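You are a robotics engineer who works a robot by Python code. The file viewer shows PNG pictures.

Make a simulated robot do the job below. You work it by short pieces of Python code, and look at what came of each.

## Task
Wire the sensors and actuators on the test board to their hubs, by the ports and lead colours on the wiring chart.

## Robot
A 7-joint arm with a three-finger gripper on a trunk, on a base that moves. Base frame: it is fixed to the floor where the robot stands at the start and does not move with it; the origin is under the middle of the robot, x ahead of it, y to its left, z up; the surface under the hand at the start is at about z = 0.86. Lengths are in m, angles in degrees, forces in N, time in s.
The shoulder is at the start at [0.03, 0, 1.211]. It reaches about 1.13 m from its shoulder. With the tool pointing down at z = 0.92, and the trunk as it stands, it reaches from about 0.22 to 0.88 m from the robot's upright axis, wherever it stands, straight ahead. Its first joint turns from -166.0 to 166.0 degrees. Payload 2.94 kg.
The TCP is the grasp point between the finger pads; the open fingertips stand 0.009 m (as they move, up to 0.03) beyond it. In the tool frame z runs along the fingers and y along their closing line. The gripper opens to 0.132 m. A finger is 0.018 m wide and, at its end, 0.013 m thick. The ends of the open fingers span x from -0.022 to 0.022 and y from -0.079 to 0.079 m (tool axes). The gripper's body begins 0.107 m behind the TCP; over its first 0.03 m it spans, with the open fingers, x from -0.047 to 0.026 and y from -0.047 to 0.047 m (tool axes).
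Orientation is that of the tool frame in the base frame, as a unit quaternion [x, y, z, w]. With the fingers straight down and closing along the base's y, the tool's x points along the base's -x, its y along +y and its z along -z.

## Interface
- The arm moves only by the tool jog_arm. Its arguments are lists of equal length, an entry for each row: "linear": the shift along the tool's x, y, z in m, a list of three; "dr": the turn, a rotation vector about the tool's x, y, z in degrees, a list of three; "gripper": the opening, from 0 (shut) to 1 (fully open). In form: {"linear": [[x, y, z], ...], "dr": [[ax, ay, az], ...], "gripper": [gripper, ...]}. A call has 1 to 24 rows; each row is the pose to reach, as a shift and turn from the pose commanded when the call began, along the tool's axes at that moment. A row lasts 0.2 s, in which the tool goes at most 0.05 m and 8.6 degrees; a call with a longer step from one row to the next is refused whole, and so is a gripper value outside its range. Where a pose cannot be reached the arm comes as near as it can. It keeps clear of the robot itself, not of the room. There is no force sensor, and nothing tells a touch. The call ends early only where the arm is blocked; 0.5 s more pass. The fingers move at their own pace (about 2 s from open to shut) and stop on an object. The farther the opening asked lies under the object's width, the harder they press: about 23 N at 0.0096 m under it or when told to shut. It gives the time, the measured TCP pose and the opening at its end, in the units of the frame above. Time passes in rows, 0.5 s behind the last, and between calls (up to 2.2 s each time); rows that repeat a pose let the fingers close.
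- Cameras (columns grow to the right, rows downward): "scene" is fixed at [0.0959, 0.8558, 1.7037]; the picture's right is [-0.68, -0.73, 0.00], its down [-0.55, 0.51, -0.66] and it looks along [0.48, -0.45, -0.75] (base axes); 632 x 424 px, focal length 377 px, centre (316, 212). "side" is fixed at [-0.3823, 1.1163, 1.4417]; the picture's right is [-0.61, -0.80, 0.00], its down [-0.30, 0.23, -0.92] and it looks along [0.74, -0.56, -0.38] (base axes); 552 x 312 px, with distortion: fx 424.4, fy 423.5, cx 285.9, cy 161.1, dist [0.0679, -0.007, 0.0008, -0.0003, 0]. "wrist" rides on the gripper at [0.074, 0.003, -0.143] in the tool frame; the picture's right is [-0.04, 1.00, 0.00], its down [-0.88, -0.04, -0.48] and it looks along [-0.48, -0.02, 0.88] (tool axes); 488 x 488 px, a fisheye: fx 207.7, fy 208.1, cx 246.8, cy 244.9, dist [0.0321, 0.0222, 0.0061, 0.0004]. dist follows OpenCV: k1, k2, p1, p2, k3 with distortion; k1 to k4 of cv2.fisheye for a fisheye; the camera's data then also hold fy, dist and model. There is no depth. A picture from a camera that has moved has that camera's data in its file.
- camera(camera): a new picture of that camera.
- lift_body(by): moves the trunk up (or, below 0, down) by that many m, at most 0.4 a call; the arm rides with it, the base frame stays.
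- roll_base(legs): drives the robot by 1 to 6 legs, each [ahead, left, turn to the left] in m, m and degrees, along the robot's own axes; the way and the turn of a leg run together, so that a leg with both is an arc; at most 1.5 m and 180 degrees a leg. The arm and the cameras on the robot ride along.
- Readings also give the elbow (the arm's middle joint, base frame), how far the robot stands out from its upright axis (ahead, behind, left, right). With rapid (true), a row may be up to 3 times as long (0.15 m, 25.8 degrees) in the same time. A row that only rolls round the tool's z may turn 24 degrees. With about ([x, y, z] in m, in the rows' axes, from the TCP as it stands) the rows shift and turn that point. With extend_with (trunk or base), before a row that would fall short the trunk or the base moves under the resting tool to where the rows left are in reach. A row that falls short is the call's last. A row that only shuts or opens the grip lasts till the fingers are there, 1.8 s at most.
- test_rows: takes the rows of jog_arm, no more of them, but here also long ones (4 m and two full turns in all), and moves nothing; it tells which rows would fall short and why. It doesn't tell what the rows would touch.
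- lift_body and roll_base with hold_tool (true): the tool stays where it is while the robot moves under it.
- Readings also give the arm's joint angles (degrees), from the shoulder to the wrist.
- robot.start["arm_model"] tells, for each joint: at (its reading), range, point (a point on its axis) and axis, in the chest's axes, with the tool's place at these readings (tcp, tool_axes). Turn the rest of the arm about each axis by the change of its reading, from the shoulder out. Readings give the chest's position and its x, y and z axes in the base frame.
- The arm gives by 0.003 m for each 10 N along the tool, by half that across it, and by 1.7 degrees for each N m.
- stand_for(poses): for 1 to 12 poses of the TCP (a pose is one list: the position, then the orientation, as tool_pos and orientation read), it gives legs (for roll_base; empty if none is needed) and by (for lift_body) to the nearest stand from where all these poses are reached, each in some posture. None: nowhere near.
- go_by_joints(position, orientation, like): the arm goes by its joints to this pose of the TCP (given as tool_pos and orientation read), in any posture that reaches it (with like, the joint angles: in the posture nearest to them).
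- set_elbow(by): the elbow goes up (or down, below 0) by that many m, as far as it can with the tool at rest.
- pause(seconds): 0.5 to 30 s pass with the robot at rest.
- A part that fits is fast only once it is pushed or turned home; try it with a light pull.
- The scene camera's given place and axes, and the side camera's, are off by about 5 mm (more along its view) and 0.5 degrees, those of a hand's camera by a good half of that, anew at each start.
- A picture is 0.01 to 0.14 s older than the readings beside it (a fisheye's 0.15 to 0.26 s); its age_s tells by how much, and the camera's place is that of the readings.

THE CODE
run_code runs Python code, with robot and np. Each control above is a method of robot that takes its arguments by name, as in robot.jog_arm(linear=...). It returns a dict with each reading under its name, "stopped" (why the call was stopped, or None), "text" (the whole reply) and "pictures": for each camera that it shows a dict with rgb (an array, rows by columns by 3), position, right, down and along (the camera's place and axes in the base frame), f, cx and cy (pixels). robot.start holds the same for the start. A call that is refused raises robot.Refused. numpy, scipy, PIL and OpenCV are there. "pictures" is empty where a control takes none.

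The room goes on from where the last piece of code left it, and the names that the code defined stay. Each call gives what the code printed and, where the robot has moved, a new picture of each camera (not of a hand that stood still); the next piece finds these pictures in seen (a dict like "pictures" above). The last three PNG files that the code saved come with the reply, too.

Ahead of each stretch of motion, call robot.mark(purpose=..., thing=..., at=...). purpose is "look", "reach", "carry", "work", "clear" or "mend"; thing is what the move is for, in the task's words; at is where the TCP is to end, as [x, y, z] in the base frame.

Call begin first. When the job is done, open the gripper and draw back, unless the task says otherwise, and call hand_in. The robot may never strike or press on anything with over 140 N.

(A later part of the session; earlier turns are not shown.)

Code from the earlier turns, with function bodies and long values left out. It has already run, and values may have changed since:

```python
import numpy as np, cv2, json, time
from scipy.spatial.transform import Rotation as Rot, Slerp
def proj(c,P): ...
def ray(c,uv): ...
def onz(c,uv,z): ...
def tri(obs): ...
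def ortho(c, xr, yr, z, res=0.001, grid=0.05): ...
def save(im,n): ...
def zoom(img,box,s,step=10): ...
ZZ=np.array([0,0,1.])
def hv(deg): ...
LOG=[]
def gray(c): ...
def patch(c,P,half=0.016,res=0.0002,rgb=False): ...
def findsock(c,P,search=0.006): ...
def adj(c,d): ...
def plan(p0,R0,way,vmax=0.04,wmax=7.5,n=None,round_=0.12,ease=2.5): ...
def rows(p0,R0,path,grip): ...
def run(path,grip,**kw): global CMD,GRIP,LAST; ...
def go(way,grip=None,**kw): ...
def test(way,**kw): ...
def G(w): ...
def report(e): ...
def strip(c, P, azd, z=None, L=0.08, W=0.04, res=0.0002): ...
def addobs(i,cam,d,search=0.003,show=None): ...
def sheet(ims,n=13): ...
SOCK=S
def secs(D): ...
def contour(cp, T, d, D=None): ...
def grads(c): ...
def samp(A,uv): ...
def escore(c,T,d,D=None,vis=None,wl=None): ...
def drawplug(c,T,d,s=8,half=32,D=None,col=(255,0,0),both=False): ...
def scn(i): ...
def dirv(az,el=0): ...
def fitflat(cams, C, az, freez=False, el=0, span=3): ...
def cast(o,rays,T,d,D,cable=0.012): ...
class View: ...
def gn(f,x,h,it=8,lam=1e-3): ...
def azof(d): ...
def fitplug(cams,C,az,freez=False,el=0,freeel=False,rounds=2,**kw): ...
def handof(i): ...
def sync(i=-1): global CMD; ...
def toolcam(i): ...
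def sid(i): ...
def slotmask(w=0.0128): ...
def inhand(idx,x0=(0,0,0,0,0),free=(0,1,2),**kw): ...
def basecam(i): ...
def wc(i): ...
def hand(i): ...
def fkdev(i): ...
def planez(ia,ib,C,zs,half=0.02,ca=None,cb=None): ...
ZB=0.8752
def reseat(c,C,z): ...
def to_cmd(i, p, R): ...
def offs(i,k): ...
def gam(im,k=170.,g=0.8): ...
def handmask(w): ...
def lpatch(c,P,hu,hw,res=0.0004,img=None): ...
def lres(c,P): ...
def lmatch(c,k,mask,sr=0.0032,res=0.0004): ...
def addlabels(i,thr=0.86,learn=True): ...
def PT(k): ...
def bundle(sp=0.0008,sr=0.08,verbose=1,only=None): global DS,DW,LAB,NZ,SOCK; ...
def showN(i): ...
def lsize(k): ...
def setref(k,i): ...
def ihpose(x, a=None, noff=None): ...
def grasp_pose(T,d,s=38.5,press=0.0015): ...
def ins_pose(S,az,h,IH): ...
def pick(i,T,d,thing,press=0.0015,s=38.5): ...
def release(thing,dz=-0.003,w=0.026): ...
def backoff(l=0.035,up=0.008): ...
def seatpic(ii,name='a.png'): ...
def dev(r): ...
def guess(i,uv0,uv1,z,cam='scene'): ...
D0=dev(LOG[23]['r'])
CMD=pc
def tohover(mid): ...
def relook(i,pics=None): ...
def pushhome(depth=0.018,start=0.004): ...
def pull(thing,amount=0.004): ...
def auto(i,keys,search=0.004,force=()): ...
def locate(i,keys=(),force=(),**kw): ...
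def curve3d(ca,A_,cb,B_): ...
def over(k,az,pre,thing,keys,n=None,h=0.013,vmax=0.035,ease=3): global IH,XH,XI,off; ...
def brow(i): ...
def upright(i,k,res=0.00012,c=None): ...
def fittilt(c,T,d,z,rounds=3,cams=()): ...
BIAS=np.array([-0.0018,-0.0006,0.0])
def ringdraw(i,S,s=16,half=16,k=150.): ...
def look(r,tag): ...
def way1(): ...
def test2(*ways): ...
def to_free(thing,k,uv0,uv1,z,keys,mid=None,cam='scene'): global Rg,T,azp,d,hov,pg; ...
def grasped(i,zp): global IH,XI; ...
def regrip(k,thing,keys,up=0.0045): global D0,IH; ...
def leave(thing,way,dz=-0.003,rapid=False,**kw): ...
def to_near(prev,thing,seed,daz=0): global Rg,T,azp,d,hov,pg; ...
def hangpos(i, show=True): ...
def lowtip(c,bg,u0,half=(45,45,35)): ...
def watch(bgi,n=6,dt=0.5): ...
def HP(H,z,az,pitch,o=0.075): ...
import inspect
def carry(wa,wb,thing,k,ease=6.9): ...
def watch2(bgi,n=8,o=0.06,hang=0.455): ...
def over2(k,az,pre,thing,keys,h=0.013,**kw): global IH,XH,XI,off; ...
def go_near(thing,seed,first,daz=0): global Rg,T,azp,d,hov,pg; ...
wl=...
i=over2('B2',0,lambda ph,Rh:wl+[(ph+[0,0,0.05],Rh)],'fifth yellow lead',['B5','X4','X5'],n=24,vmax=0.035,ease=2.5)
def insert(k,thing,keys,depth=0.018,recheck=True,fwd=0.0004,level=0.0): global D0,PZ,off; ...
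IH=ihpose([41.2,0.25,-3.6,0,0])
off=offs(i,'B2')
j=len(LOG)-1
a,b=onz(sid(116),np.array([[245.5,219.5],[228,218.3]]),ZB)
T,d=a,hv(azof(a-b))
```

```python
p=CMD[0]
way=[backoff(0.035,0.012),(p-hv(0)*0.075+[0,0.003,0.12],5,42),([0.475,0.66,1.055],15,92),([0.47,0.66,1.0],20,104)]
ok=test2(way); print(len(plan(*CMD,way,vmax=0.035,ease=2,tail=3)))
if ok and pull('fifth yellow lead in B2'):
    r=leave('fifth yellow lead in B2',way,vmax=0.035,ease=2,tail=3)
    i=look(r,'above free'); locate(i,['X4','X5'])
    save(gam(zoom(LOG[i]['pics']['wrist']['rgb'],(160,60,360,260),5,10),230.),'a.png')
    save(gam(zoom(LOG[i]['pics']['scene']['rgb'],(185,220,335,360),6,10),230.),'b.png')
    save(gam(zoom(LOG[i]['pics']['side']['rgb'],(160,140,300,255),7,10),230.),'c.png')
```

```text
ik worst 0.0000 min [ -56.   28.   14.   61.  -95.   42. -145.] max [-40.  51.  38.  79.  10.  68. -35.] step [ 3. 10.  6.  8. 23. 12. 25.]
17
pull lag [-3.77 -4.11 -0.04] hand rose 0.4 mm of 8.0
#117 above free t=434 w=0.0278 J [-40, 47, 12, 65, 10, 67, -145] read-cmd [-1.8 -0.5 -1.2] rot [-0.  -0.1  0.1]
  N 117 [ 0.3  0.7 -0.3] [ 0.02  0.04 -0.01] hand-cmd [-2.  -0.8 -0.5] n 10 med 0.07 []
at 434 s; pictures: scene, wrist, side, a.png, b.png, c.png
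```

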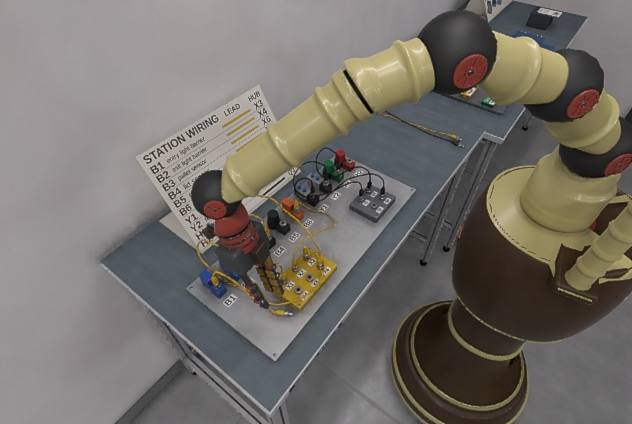

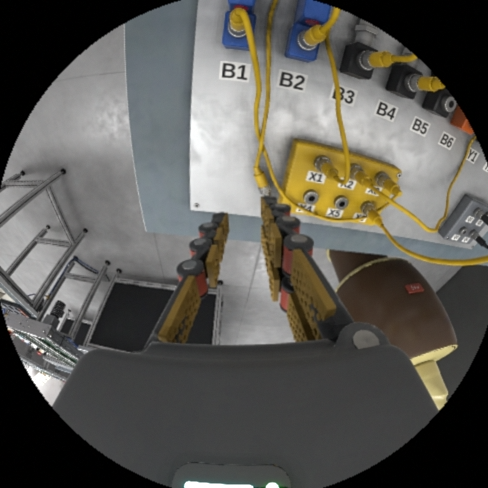

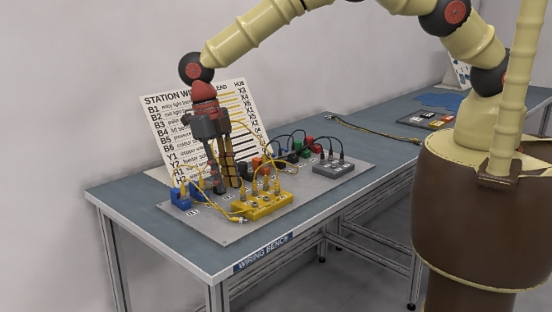

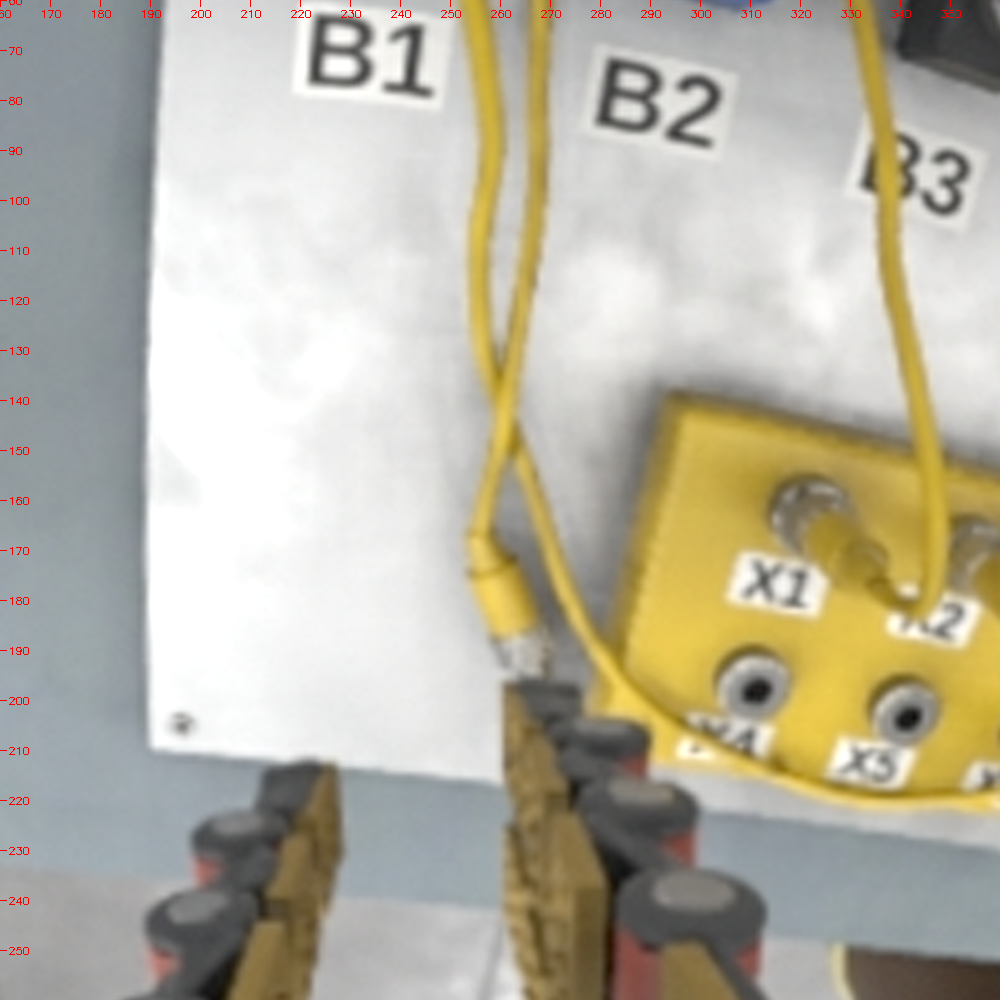

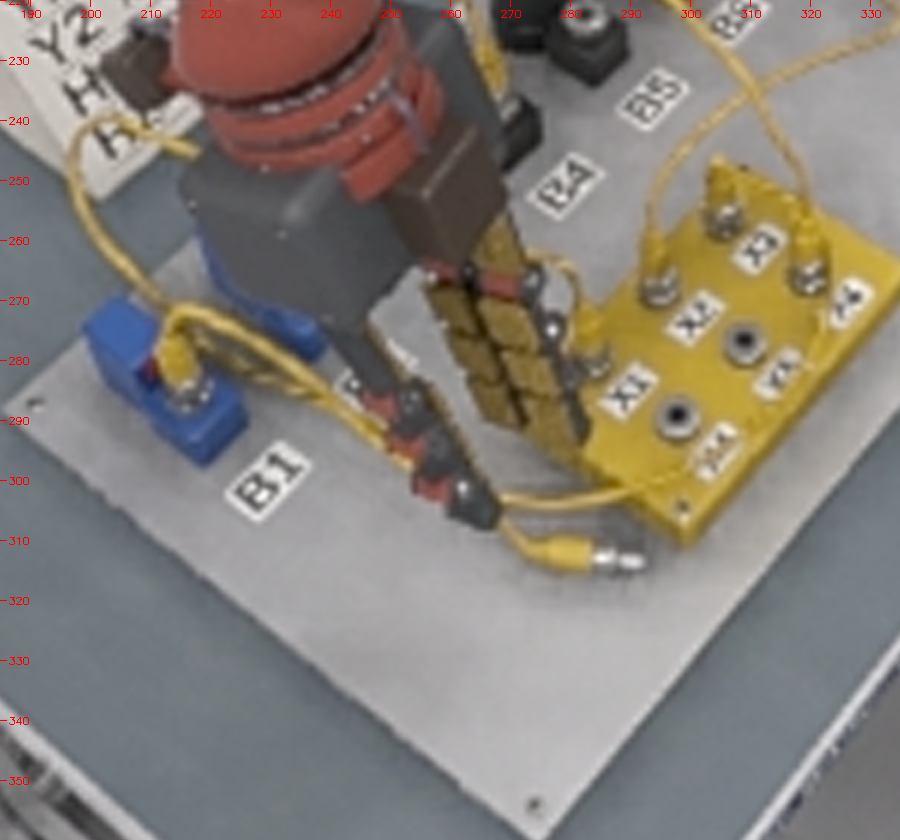

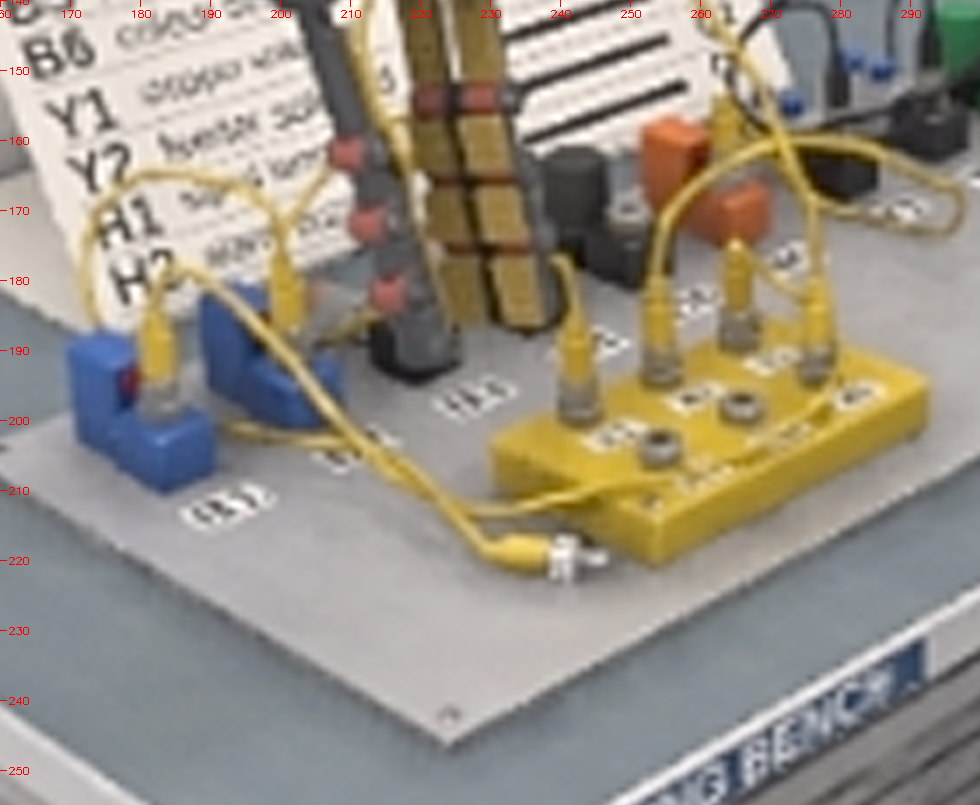

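```python
T,d=guess(i,(292,313.5),(273,311),ZB)
T,d,s=fitplug([wc(i),scn(i)],T-0.025*d,azof(d),margin=3,rounds=3); print(T,azof(d),s)
n=np.cross(ZZ,d)
import io,contextlib
Bw=[(256,110),(257,128),(263,149),(269,168),(275,183),(283,196),(295,206),(312,214),(335,220)]
from scipy.interpolate import splprep,splev
def curve3(ca,A_,cb,B_):
    B_=np.array(B_,float); tck,u=splprep(B_.T,s=0,k=2); Bd=np.array(splev(np.linspace(0,1,400),tck)).T
    rb=ray(cb,Bd); out=[]
    for a in A_:
        ra=ray(ca,np.array(a,float)); n=np.cross(ra,cb['position']-ca['position']); e=rb@n
        out+=[p for p in (tri([(ca,np.array(a,float)),(cb,Bd[j])])[0] for j in np.where(e[:-1]*e[1:]<0)[0]) if 0.86<p[2]<1.15]
    return np.array(out)
C=curve3(scn(i),[(269,303),(274,303.5),(280,303.5),(286,302.5),(292,301),(300,299)],wc(i),Bw)
for q in C: print(q.round(4),'s %.1f lat %.1f h %.1f'%((T-q)@d*1e3,(q-T)@n*1e3,(q[2]-0.8685)*1e3))
E=onz(wc(i),np.array([[295,140.],[287,175],[279,209]]),0.8935)
for q in E: print('hub edge',q.round(4),'s %.1f lat %.1f'%((T-q)@d*1e3,(q-T)@n*1e3))
save(np.hstack([drawplug(wc(i),T,d,8,24),drawplug(scn(i),T,d,12,16)]),'a.png')
save(np.hstack([ortho(wc(i),(0.40,0.58),(0.55,0.72),ZB,0.0003),ortho(wc(i),(0.40,0.58),(0.55,0.72),0.8935,0.0003)]),'b.png')
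```

```text
plug [0.4405 0.616  0.8752] -140.9 4.4
[0.4412 0.6166 0.8752] -140.49101383894651 5.260462787784912
[0.4969 0.6422 0.8846] s 59.3 lat 15.6 h 16.1
[0.4869 0.6348 0.8863] s 46.8 lat 15.0 h 17.8
[0.4756 0.6253 0.8895] s 32.1 lat 15.1 h 21.0
[0.4656 0.6147 0.8946] s 17.6 lat 17.0 h 26.1
[0.4578 0.6026 0.8969] s 3.9 lat 21.4 h 28.4
[0.4501 0.5842 0.8942] s -13.8 lat 30.6 h 25.7
hub edge [0.5283 0.6201 0.8935] s 69.5 lat 52.6
hub edge [0.4863 0.6119 0.8935] s 31.8 lat 32.3
hub edge [0.4388 0.6025 0.8935] s -10.8 lat 9.4
at 434 s; pictures: a.png, b.png
```

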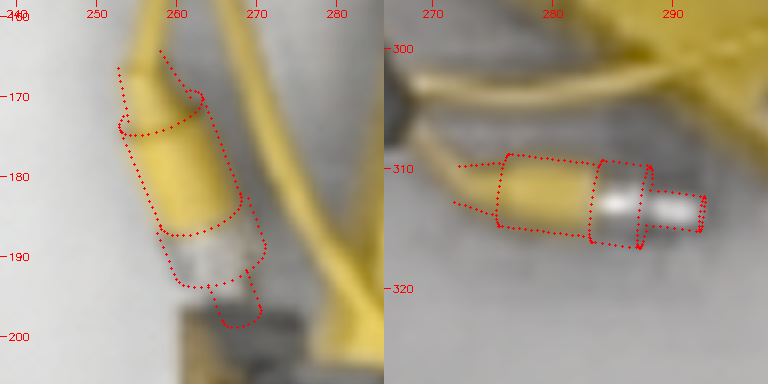

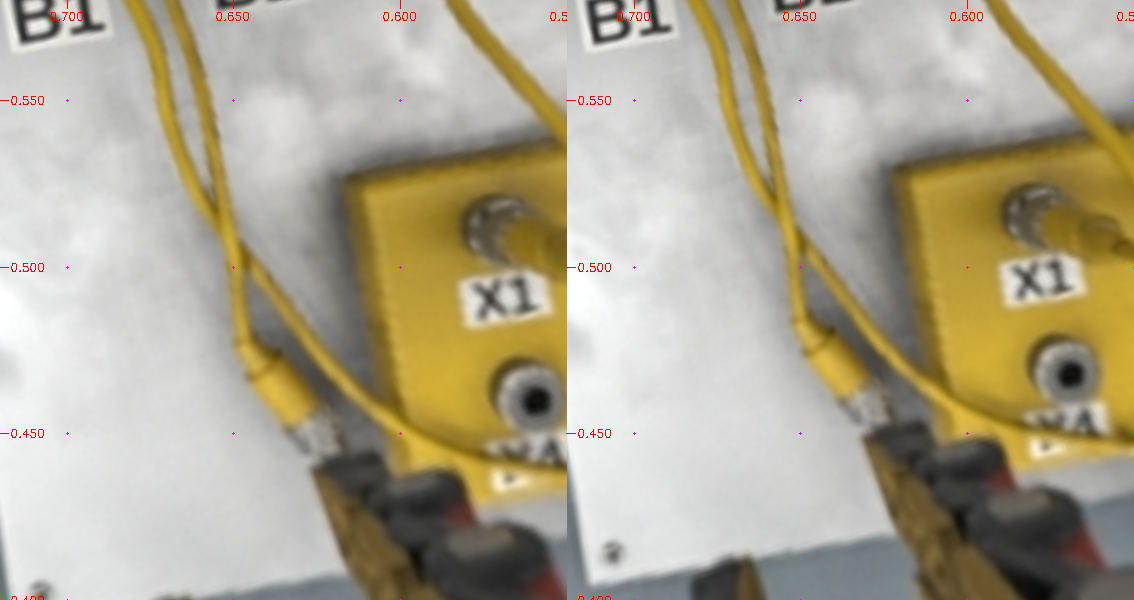

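```python
pg,Rg=grasp_pose(T,d,s=39.5,press=0.0008); pg,Rg=to_cmd(i,pg,Rg); n=np.cross(ZZ,d)
way=[(pg+[0,0,0.042]-n*0.005,Rg)]
print(n,test2(way+[(pg,Rg)]))
robot.mark(purpose='reach',thing='fifth yellow lead, free plug',at=pg.tolist())
r=go(way,G(0.025),vmax=0.025,ease=1.5,tail=2)
i=look(r,'hover free'); locate(i,['X4','X5'])
T,d,s=fitplug([wc(i)],T-0.025*d,azof(d),margin=3,rounds=4); print(T,round(azof(d),1),round(s,1))
a,b,s2=fittilt(wc(i),T,d,ZB); print('tilt %.1f'%np.degrees(np.arcsin(b[2])),round(s2,1))
save(drawplug(wc(i),T,d,8,34,both=True),'a.png')
save(gam(zoom(LOG[i]['pics']['side']['rgb'],(200,180,280,240),10,10),230.),'c.png')
```

```text
ik worst 0.0000 min [ -40.   49.   12.   60.    6.   65. -163.] max [ -40.   57.   14.   63.   10.   68. -146.] step [ 0.  4.  1.  2.  2.  2. 10.]
[ 0.6362 -0.7715  0.    ] True
#118 hover free t=436 w=0.0252 J [-41, 52, 13, 62, 6, 68, -162] read-cmd [-2.7 -0.1 -0.6] rot [-0.1 -0.2 -0.1]
  N 118 [0.9 0.2 0.4] [ 0.01  0.35 -0.51] hand-cmd [-3.1 -0.4 -0.7] n 8 med 0.08 []
[0.4409 0.6163 0.8752] -140.7 5.0
tilt -4.3 5.0
at 436 s; pictures: scene, wrist, side, a.png, c.png
```

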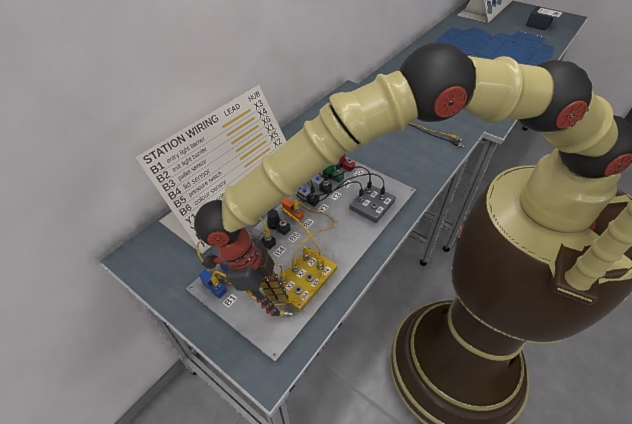

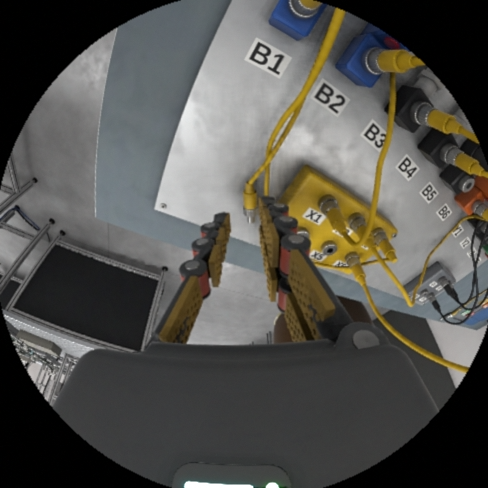

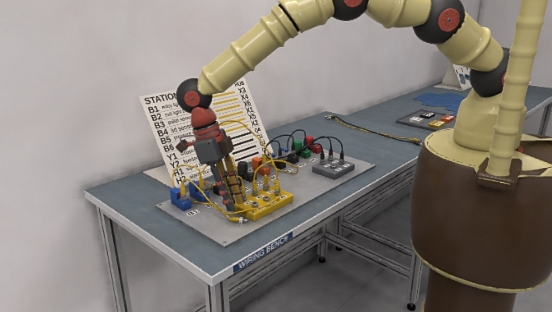

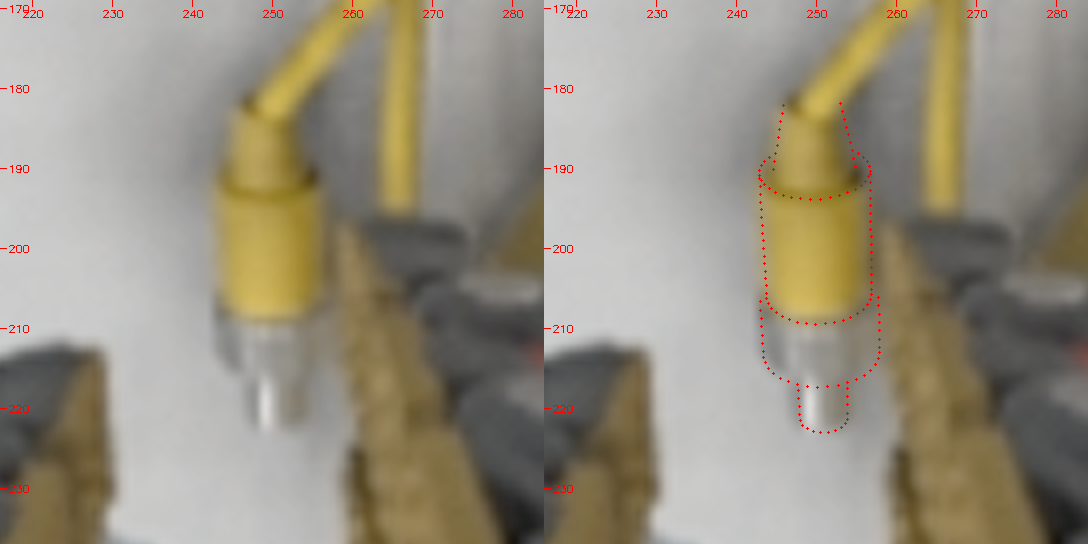

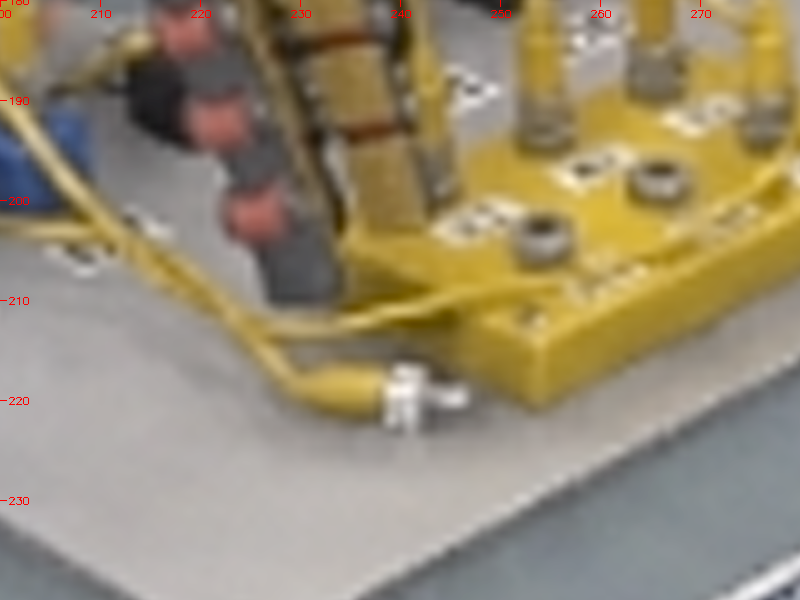

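```python
pg,Rg=grasp_pose(T,d,s=39.5,press=0.0008); pg,Rg=to_cmd(i,pg,Rg); n=np.cross(ZZ,d)
robot.mark(purpose='reach',thing='fifth yellow lead, free plug',at=(pg-n*0.0025).tolist())
P=[(-0.011,0.038),(-0.016,0.030),(-0.017,0.021),(-0.016,0.016),(-0.011,0.0155),(-0.006,0.0155),(-0.0028,0.0145),(-0.0025,0.010),(-0.0025,0.004),(-0.0025,0.0)]
r=run([(pg+n*a+[0,0,h],Rg) for a,h in P],G(0.025))
i=look(r,'round plug'); locate(i,['X4','X5'])
save(gam(zoom(LOG[i]['pics']['wrist']['rgb'],(195,160,315,280),8,10),200.),'a.png')
save(gam(zoom(LOG[i]['pics']['side']['rgb'],(200,180,280,240),10,10),230.),'c.png')
```

```text
#119 round plug t=438 w=0.0252 J [-41, 56, 14, 60, 6, 66, -162] read-cmd [-2.  -0.9  3.7] rot [-0.3 -0.4  0.3]
  N 119 [-0.7  0.2 -0.6] [0.02 0.01 0.04] hand-cmd [-2.3 -0.1  4.3] n 7 med 0.10 []
at 438 s; pictures: scene, wrist, side, a.png, c.png
```

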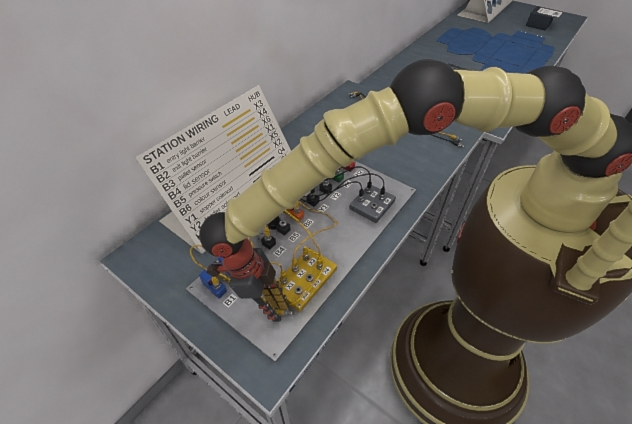

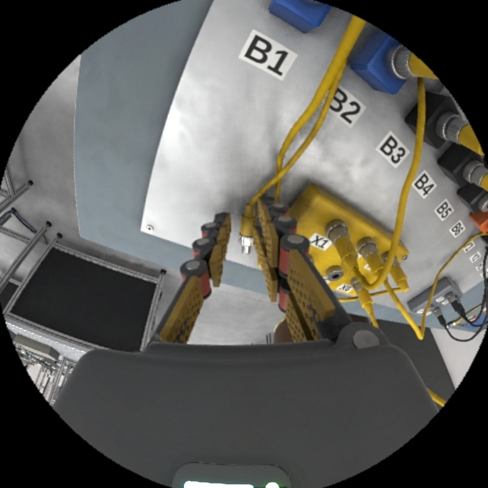

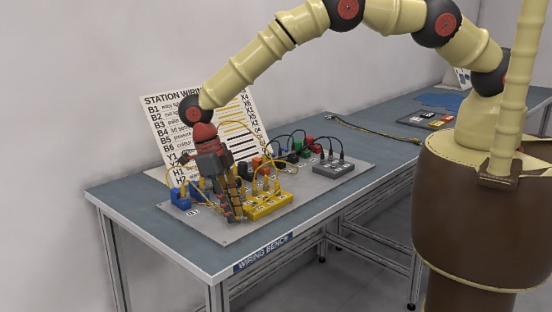

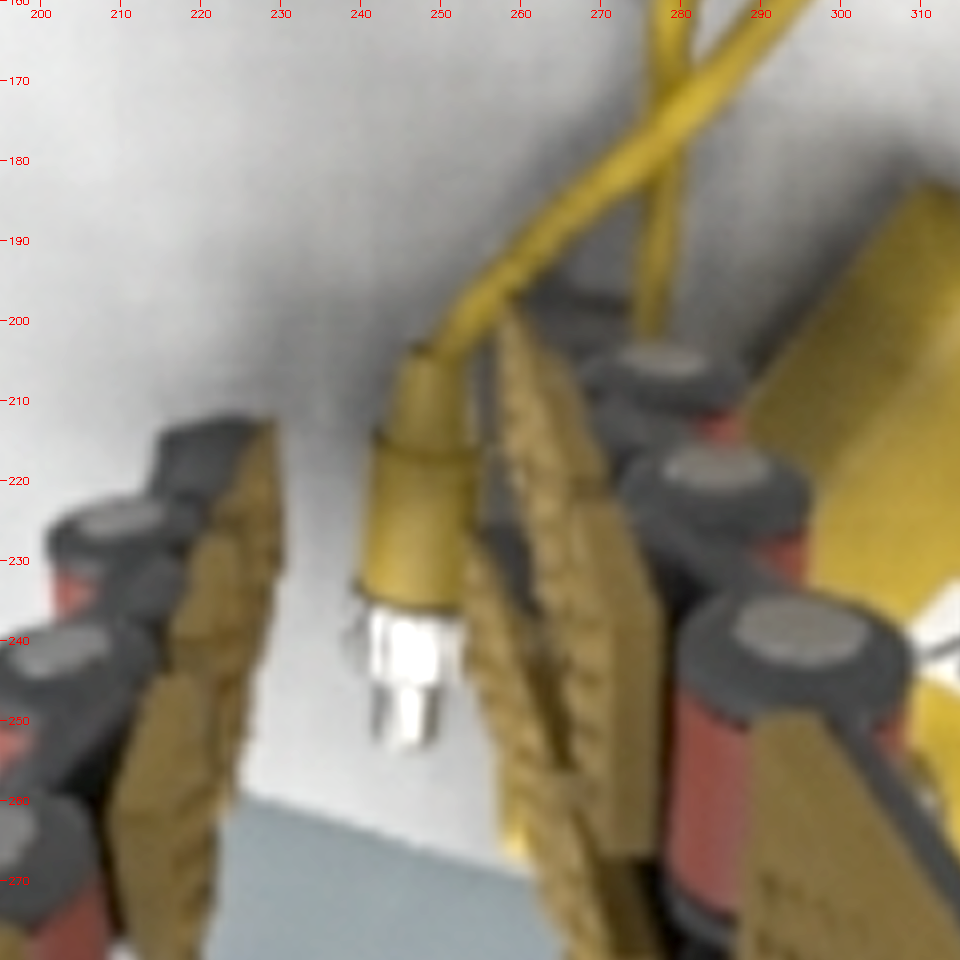

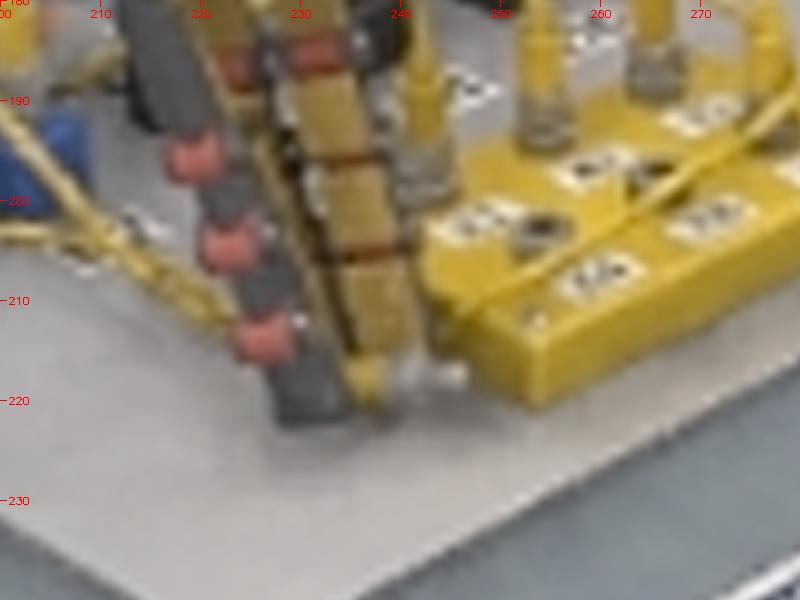

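```python
robot.mark(purpose='mend',thing='fifth yellow lead, free plug',at=(pg-n*0.008).tolist())
r=run([(pg-n*0.005+[0,0,0.003],Rg),(pg-n*0.008+[0,0,0.002],Rg),(pg-n*0.0085+[0,0,0.0012],Rg)],G(0.025))
i=look(r,'round plug'); locate(i,['X4','X5'])
save(gam(zoom(LOG[i]['pics']['wrist']['rgb'],(195,160,315,280),8,10),200.),'a.png')
save(gam(zoom(LOG[i]['pics']['side']['rgb'],(200,180,280,240),10,10),230.),'c.png')
save(gam(zoom(LOG[i]['pics']['scene']['rgb'],(245,270,325,340),10,10),230.),'b.png')
```

```text
#120 round plug t=439 w=0.0252 J [-41, 56, 14, 60, 6, 66, -162] read-cmd [-0.8 -0.7  3.4] rot [-0.4 -0.1  0.3]
  N 120 [-0.2 -0.1  0.2] [ 0.02  0.02 -0.05] hand-cmd [-1.1 -0.5  3.2] n 6 med 0.10 []
at 439 s; pictures: scene, wrist, side, a.png, c.png, b.png
```

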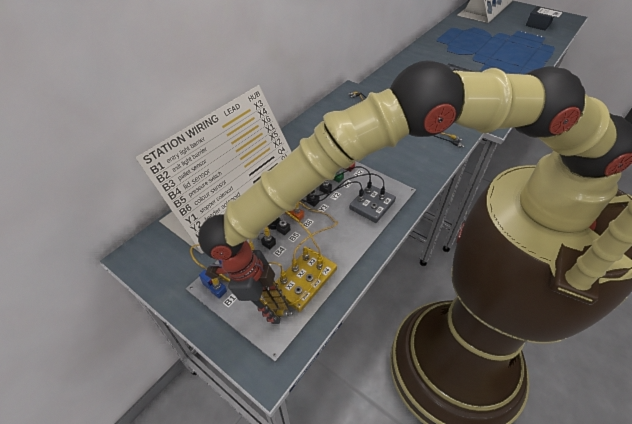

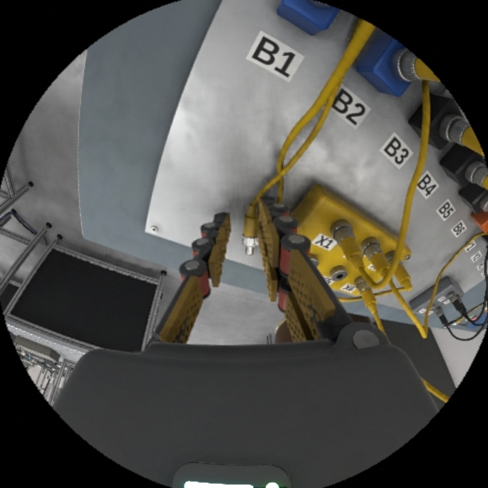

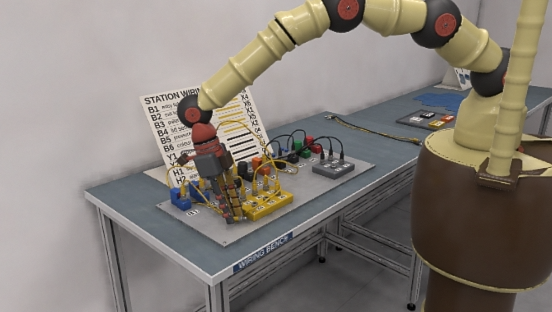

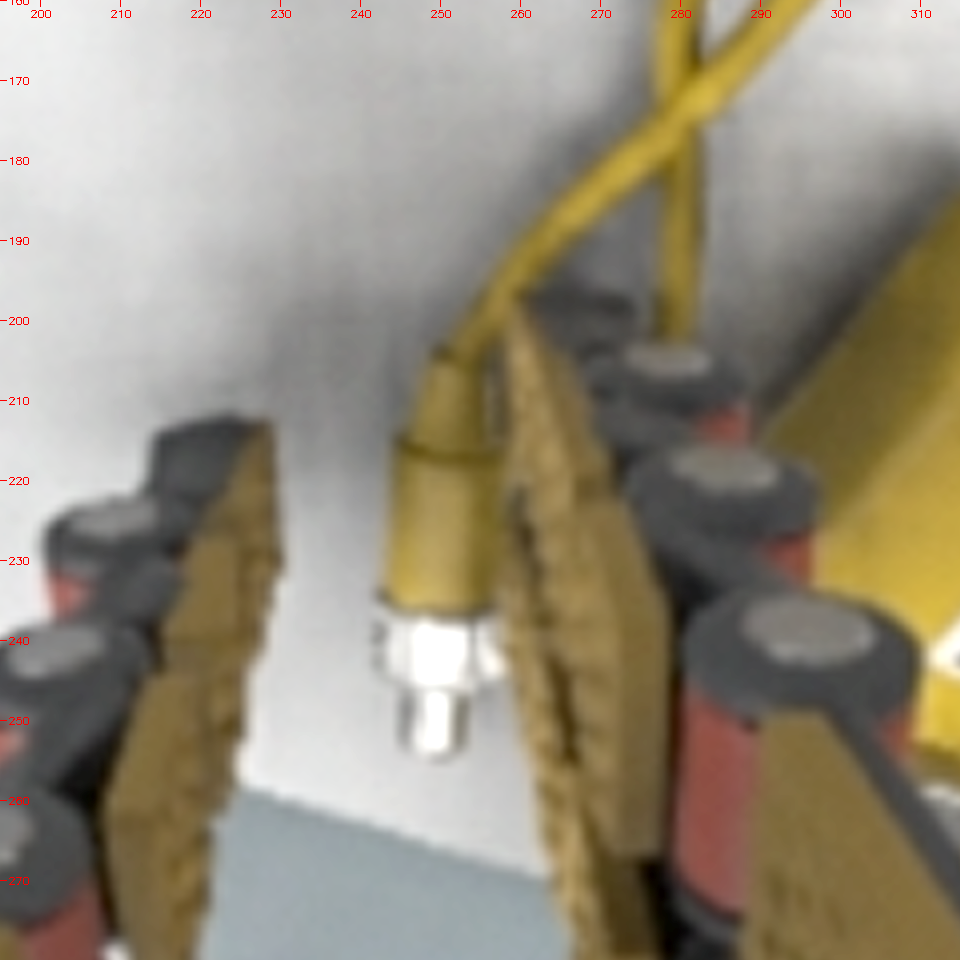

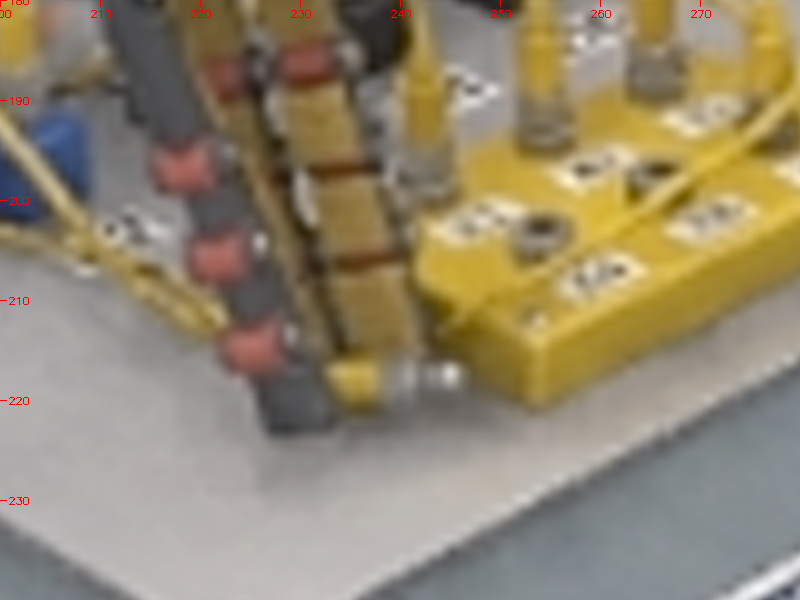

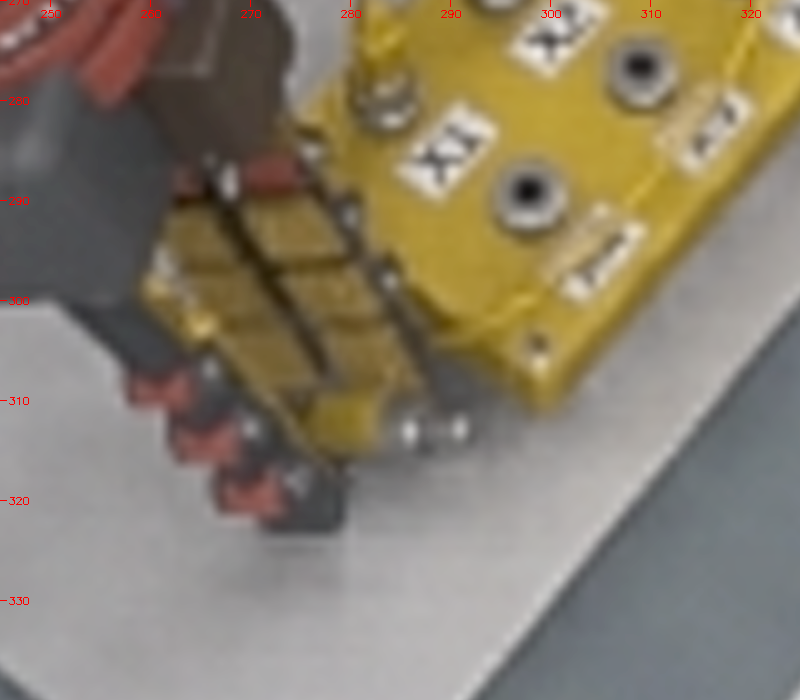

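```python
p1=pg-n*0.0075+[0,0,0.0035]
Tn=np.array([0.413,0.663,ZB]); dn=hv(184)
pg2,Rg2=grasp_pose(Tn,dn,s=39.5,press=0.0008); pg2=pg2-BIAS
robot.mark(purpose='mend',thing='fifth yellow lead, free plug, draw it clear',at=(pg2+[0,0,0.005]).tolist())
path=plan(p1,Rg,[(p1+[-0.002,0.004,0.005],Rg),(pg2+[0,0,0.008],Rg2),(pg2+[0,0,0.005],Rg2)],vmax=0.012,wmax=6,ease=1.5,tail=2)
print(len(path),pg2-p1)
r=run([(p1,Rg),(p1,Rg)]+[q[:2] for q in path],[G(0.025)]+[0.0]*(len(path)+1))
i=look(r,'drawn clear'); locate(i,['X4','X5'])
x,s=inhand([i],[39.5,0,0,0,0]); print(x.round(2),s)
save(gam(zoom(LOG[i]['pics']['wrist']['rgb'],(195,160,315,280),8,10),200.),'a.png')
save(gam(zoom(LOG[i]['pics']['side']['rgb'],(200,180,280,240),10,10),230.),'c.png')
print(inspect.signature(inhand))
```

```text
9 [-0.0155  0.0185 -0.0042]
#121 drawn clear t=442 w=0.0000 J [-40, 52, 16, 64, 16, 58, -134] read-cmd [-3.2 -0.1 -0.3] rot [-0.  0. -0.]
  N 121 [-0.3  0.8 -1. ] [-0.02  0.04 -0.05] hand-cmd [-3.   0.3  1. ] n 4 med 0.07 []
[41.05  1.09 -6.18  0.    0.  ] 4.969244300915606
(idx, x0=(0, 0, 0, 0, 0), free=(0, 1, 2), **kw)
at 442 s; pictures: scene, wrist, side, a.png, c.png
```

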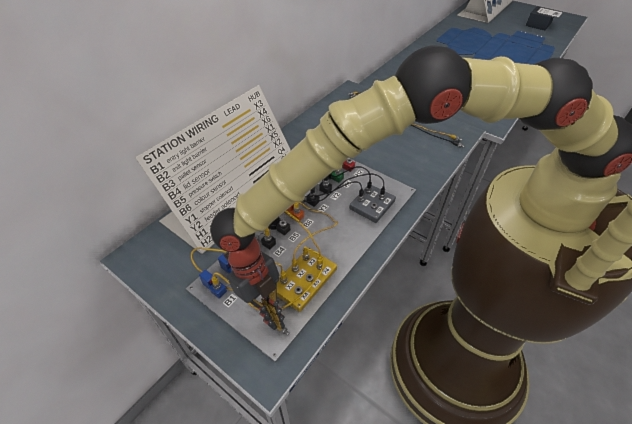

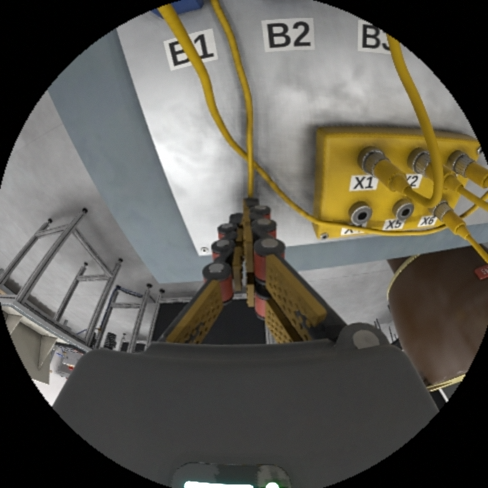

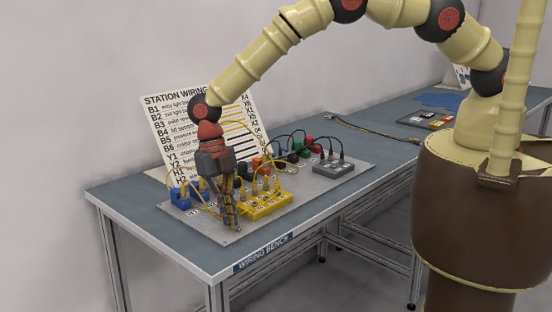

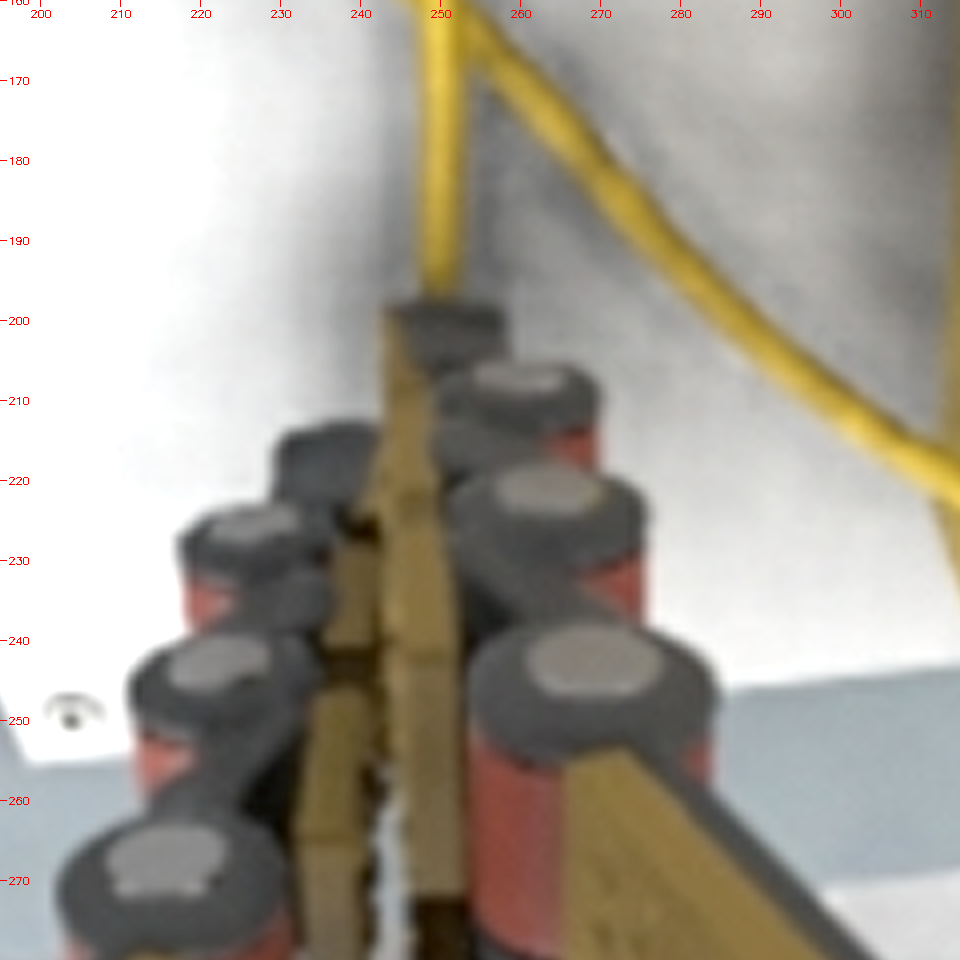

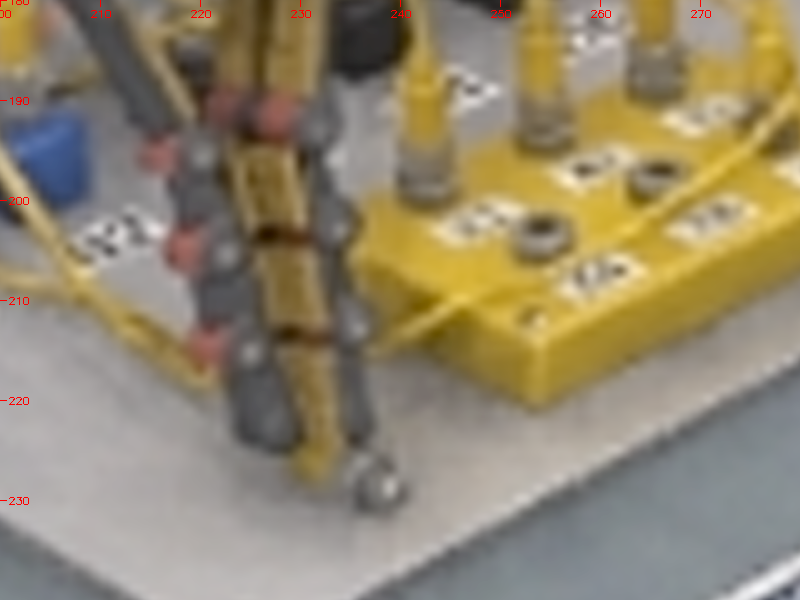

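```python
p,R=CMD
robot.mark(purpose='mend',thing='fifth yellow lead, free plug',at=(p+[0,0,0.022]).tolist())
r=run([(p+[0,0,0.008],R),(p+[0,0,0.018],R),(p+[0,0,0.022],R),(p+[0,0,0.022],R)],[0.0,G(0.027),G(0.027),G(0.027)])
i=look(r,'hover free'); locate(i,['X4','X5'])
save(gam(zoom(LOG[i]['pics']['wrist']['rgb'],(195,140,315,260),8,10),200.),'a.png')
save(gam(zoom(LOG[i]['pics']['side']['rgb'],(200,180,300,240),10,10),230.),'c.png')
```

```text
#122 hover free t=443 w=0.0269 J [-40, 50, 16, 65, 15, 59, -133] read-cmd [-2.6  0.8  0.1] rot [-0.1  0.   0. ]
  N 122 [ 0.4 -0.3 -0.9] [-0.    0.01 -0.02] hand-cmd [-1.7  0.5  0.5] n 5 med 0.08 []
at 444 s; pictures: scene, wrist, side, a.png, c.png
```

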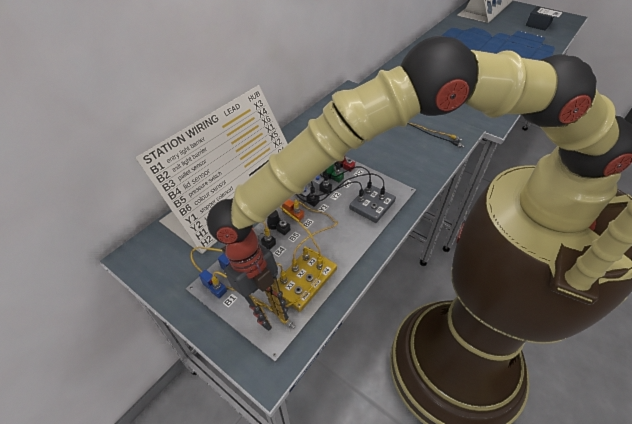

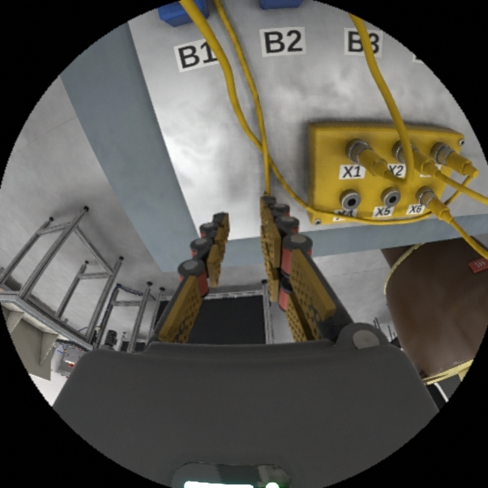

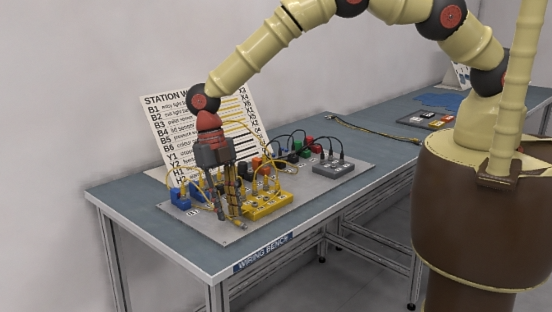

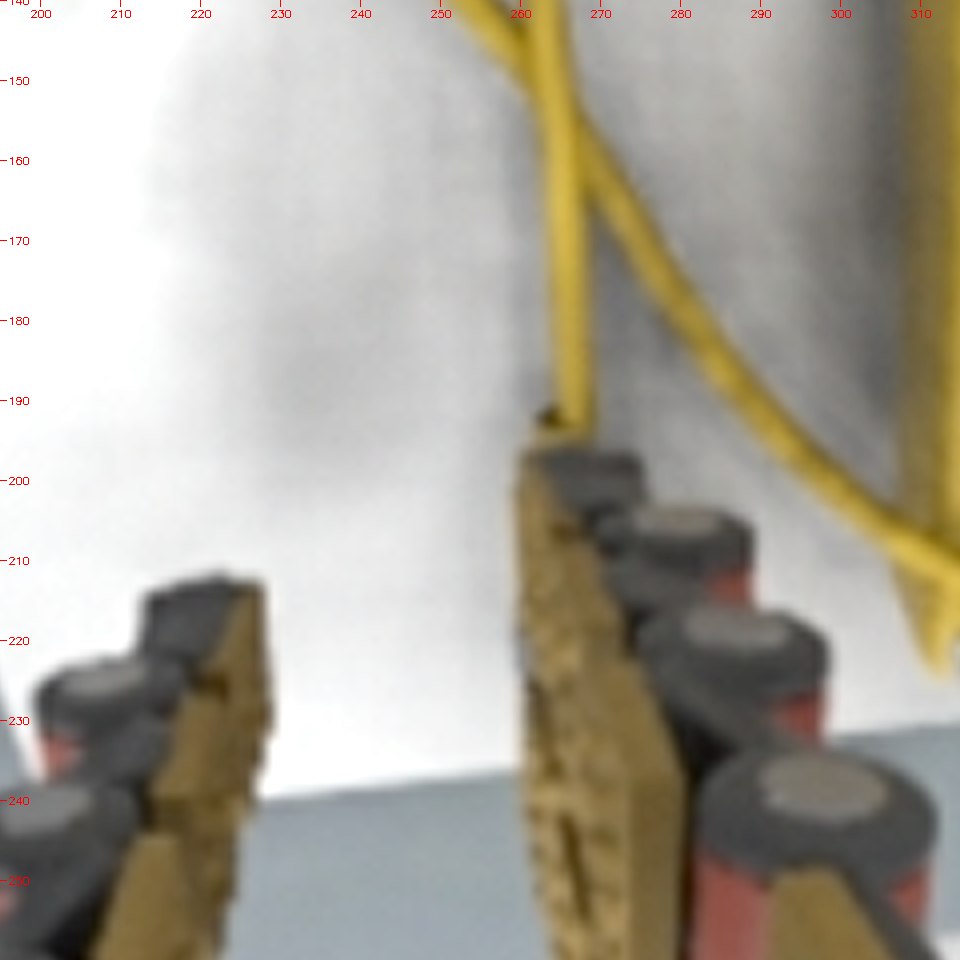

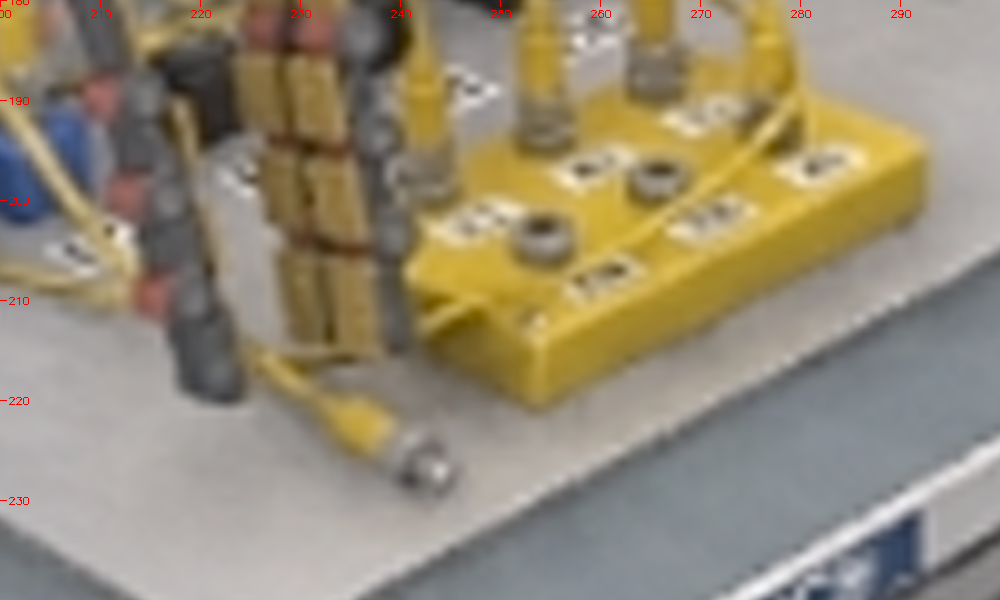

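```python
a,b=onz(sid(i),np.array([[243.2,227.3],[231.5,220]]),ZB); print(a,b,azof(a-b))
bw=onz(wc(i),np.array([265.,191]),ZB); print(bw)
uv=proj(scn(i),np.array([a,b])); print(uv)
T,d=guess(i,uv[0],uv[1],ZB)
save(drawplug(scn(i),T,d,14,18,both=True),'b.png')
n=np.cross(ZZ,d)
C=onz(wc(i),np.array([[270,160.],[280,180],[292,195],[305,207]]),0.880)
for q in C: print(q.round(4),'s %.1f lat %.1f'%((T-q)@d*1e3,(q-T)@n*1e3))
for q in E: print('hub edge',q.round(4),'s %.1f lat %.1f'%((T-q)@d*1e3,(q-T)@n*1e3))
```

```text
[0.4272 0.6354 0.8752] [0.4769 0.6403 0.8752] -174.38428491695163
[0.4616 0.6473 0.8752]
[[290.2588 322.9777]
 [275.1827 309.9703]]
plug [0.4245 0.6391 0.8752] 178.2 5.9
[0.4945 0.6462 0.88  ] s 69.8 lat -9.3
[0.4762 0.6357 0.88  ] s 51.8 lat 1.8
[0.4614 0.6224 0.88  ] s 37.4 lat 15.5
[0.4486 0.6071 0.88  ] s 25.1 lat 31.2
hub edge [0.5283 0.6201 0.8935] s 104.4 lat 15.7
hub edge [0.4863 0.6119 0.8935] s 62.6 lat 25.2
hub edge [0.4388 0.6025 0.8935] s 15.5 lat 36.1
at 444 s; pictures: b.png
```

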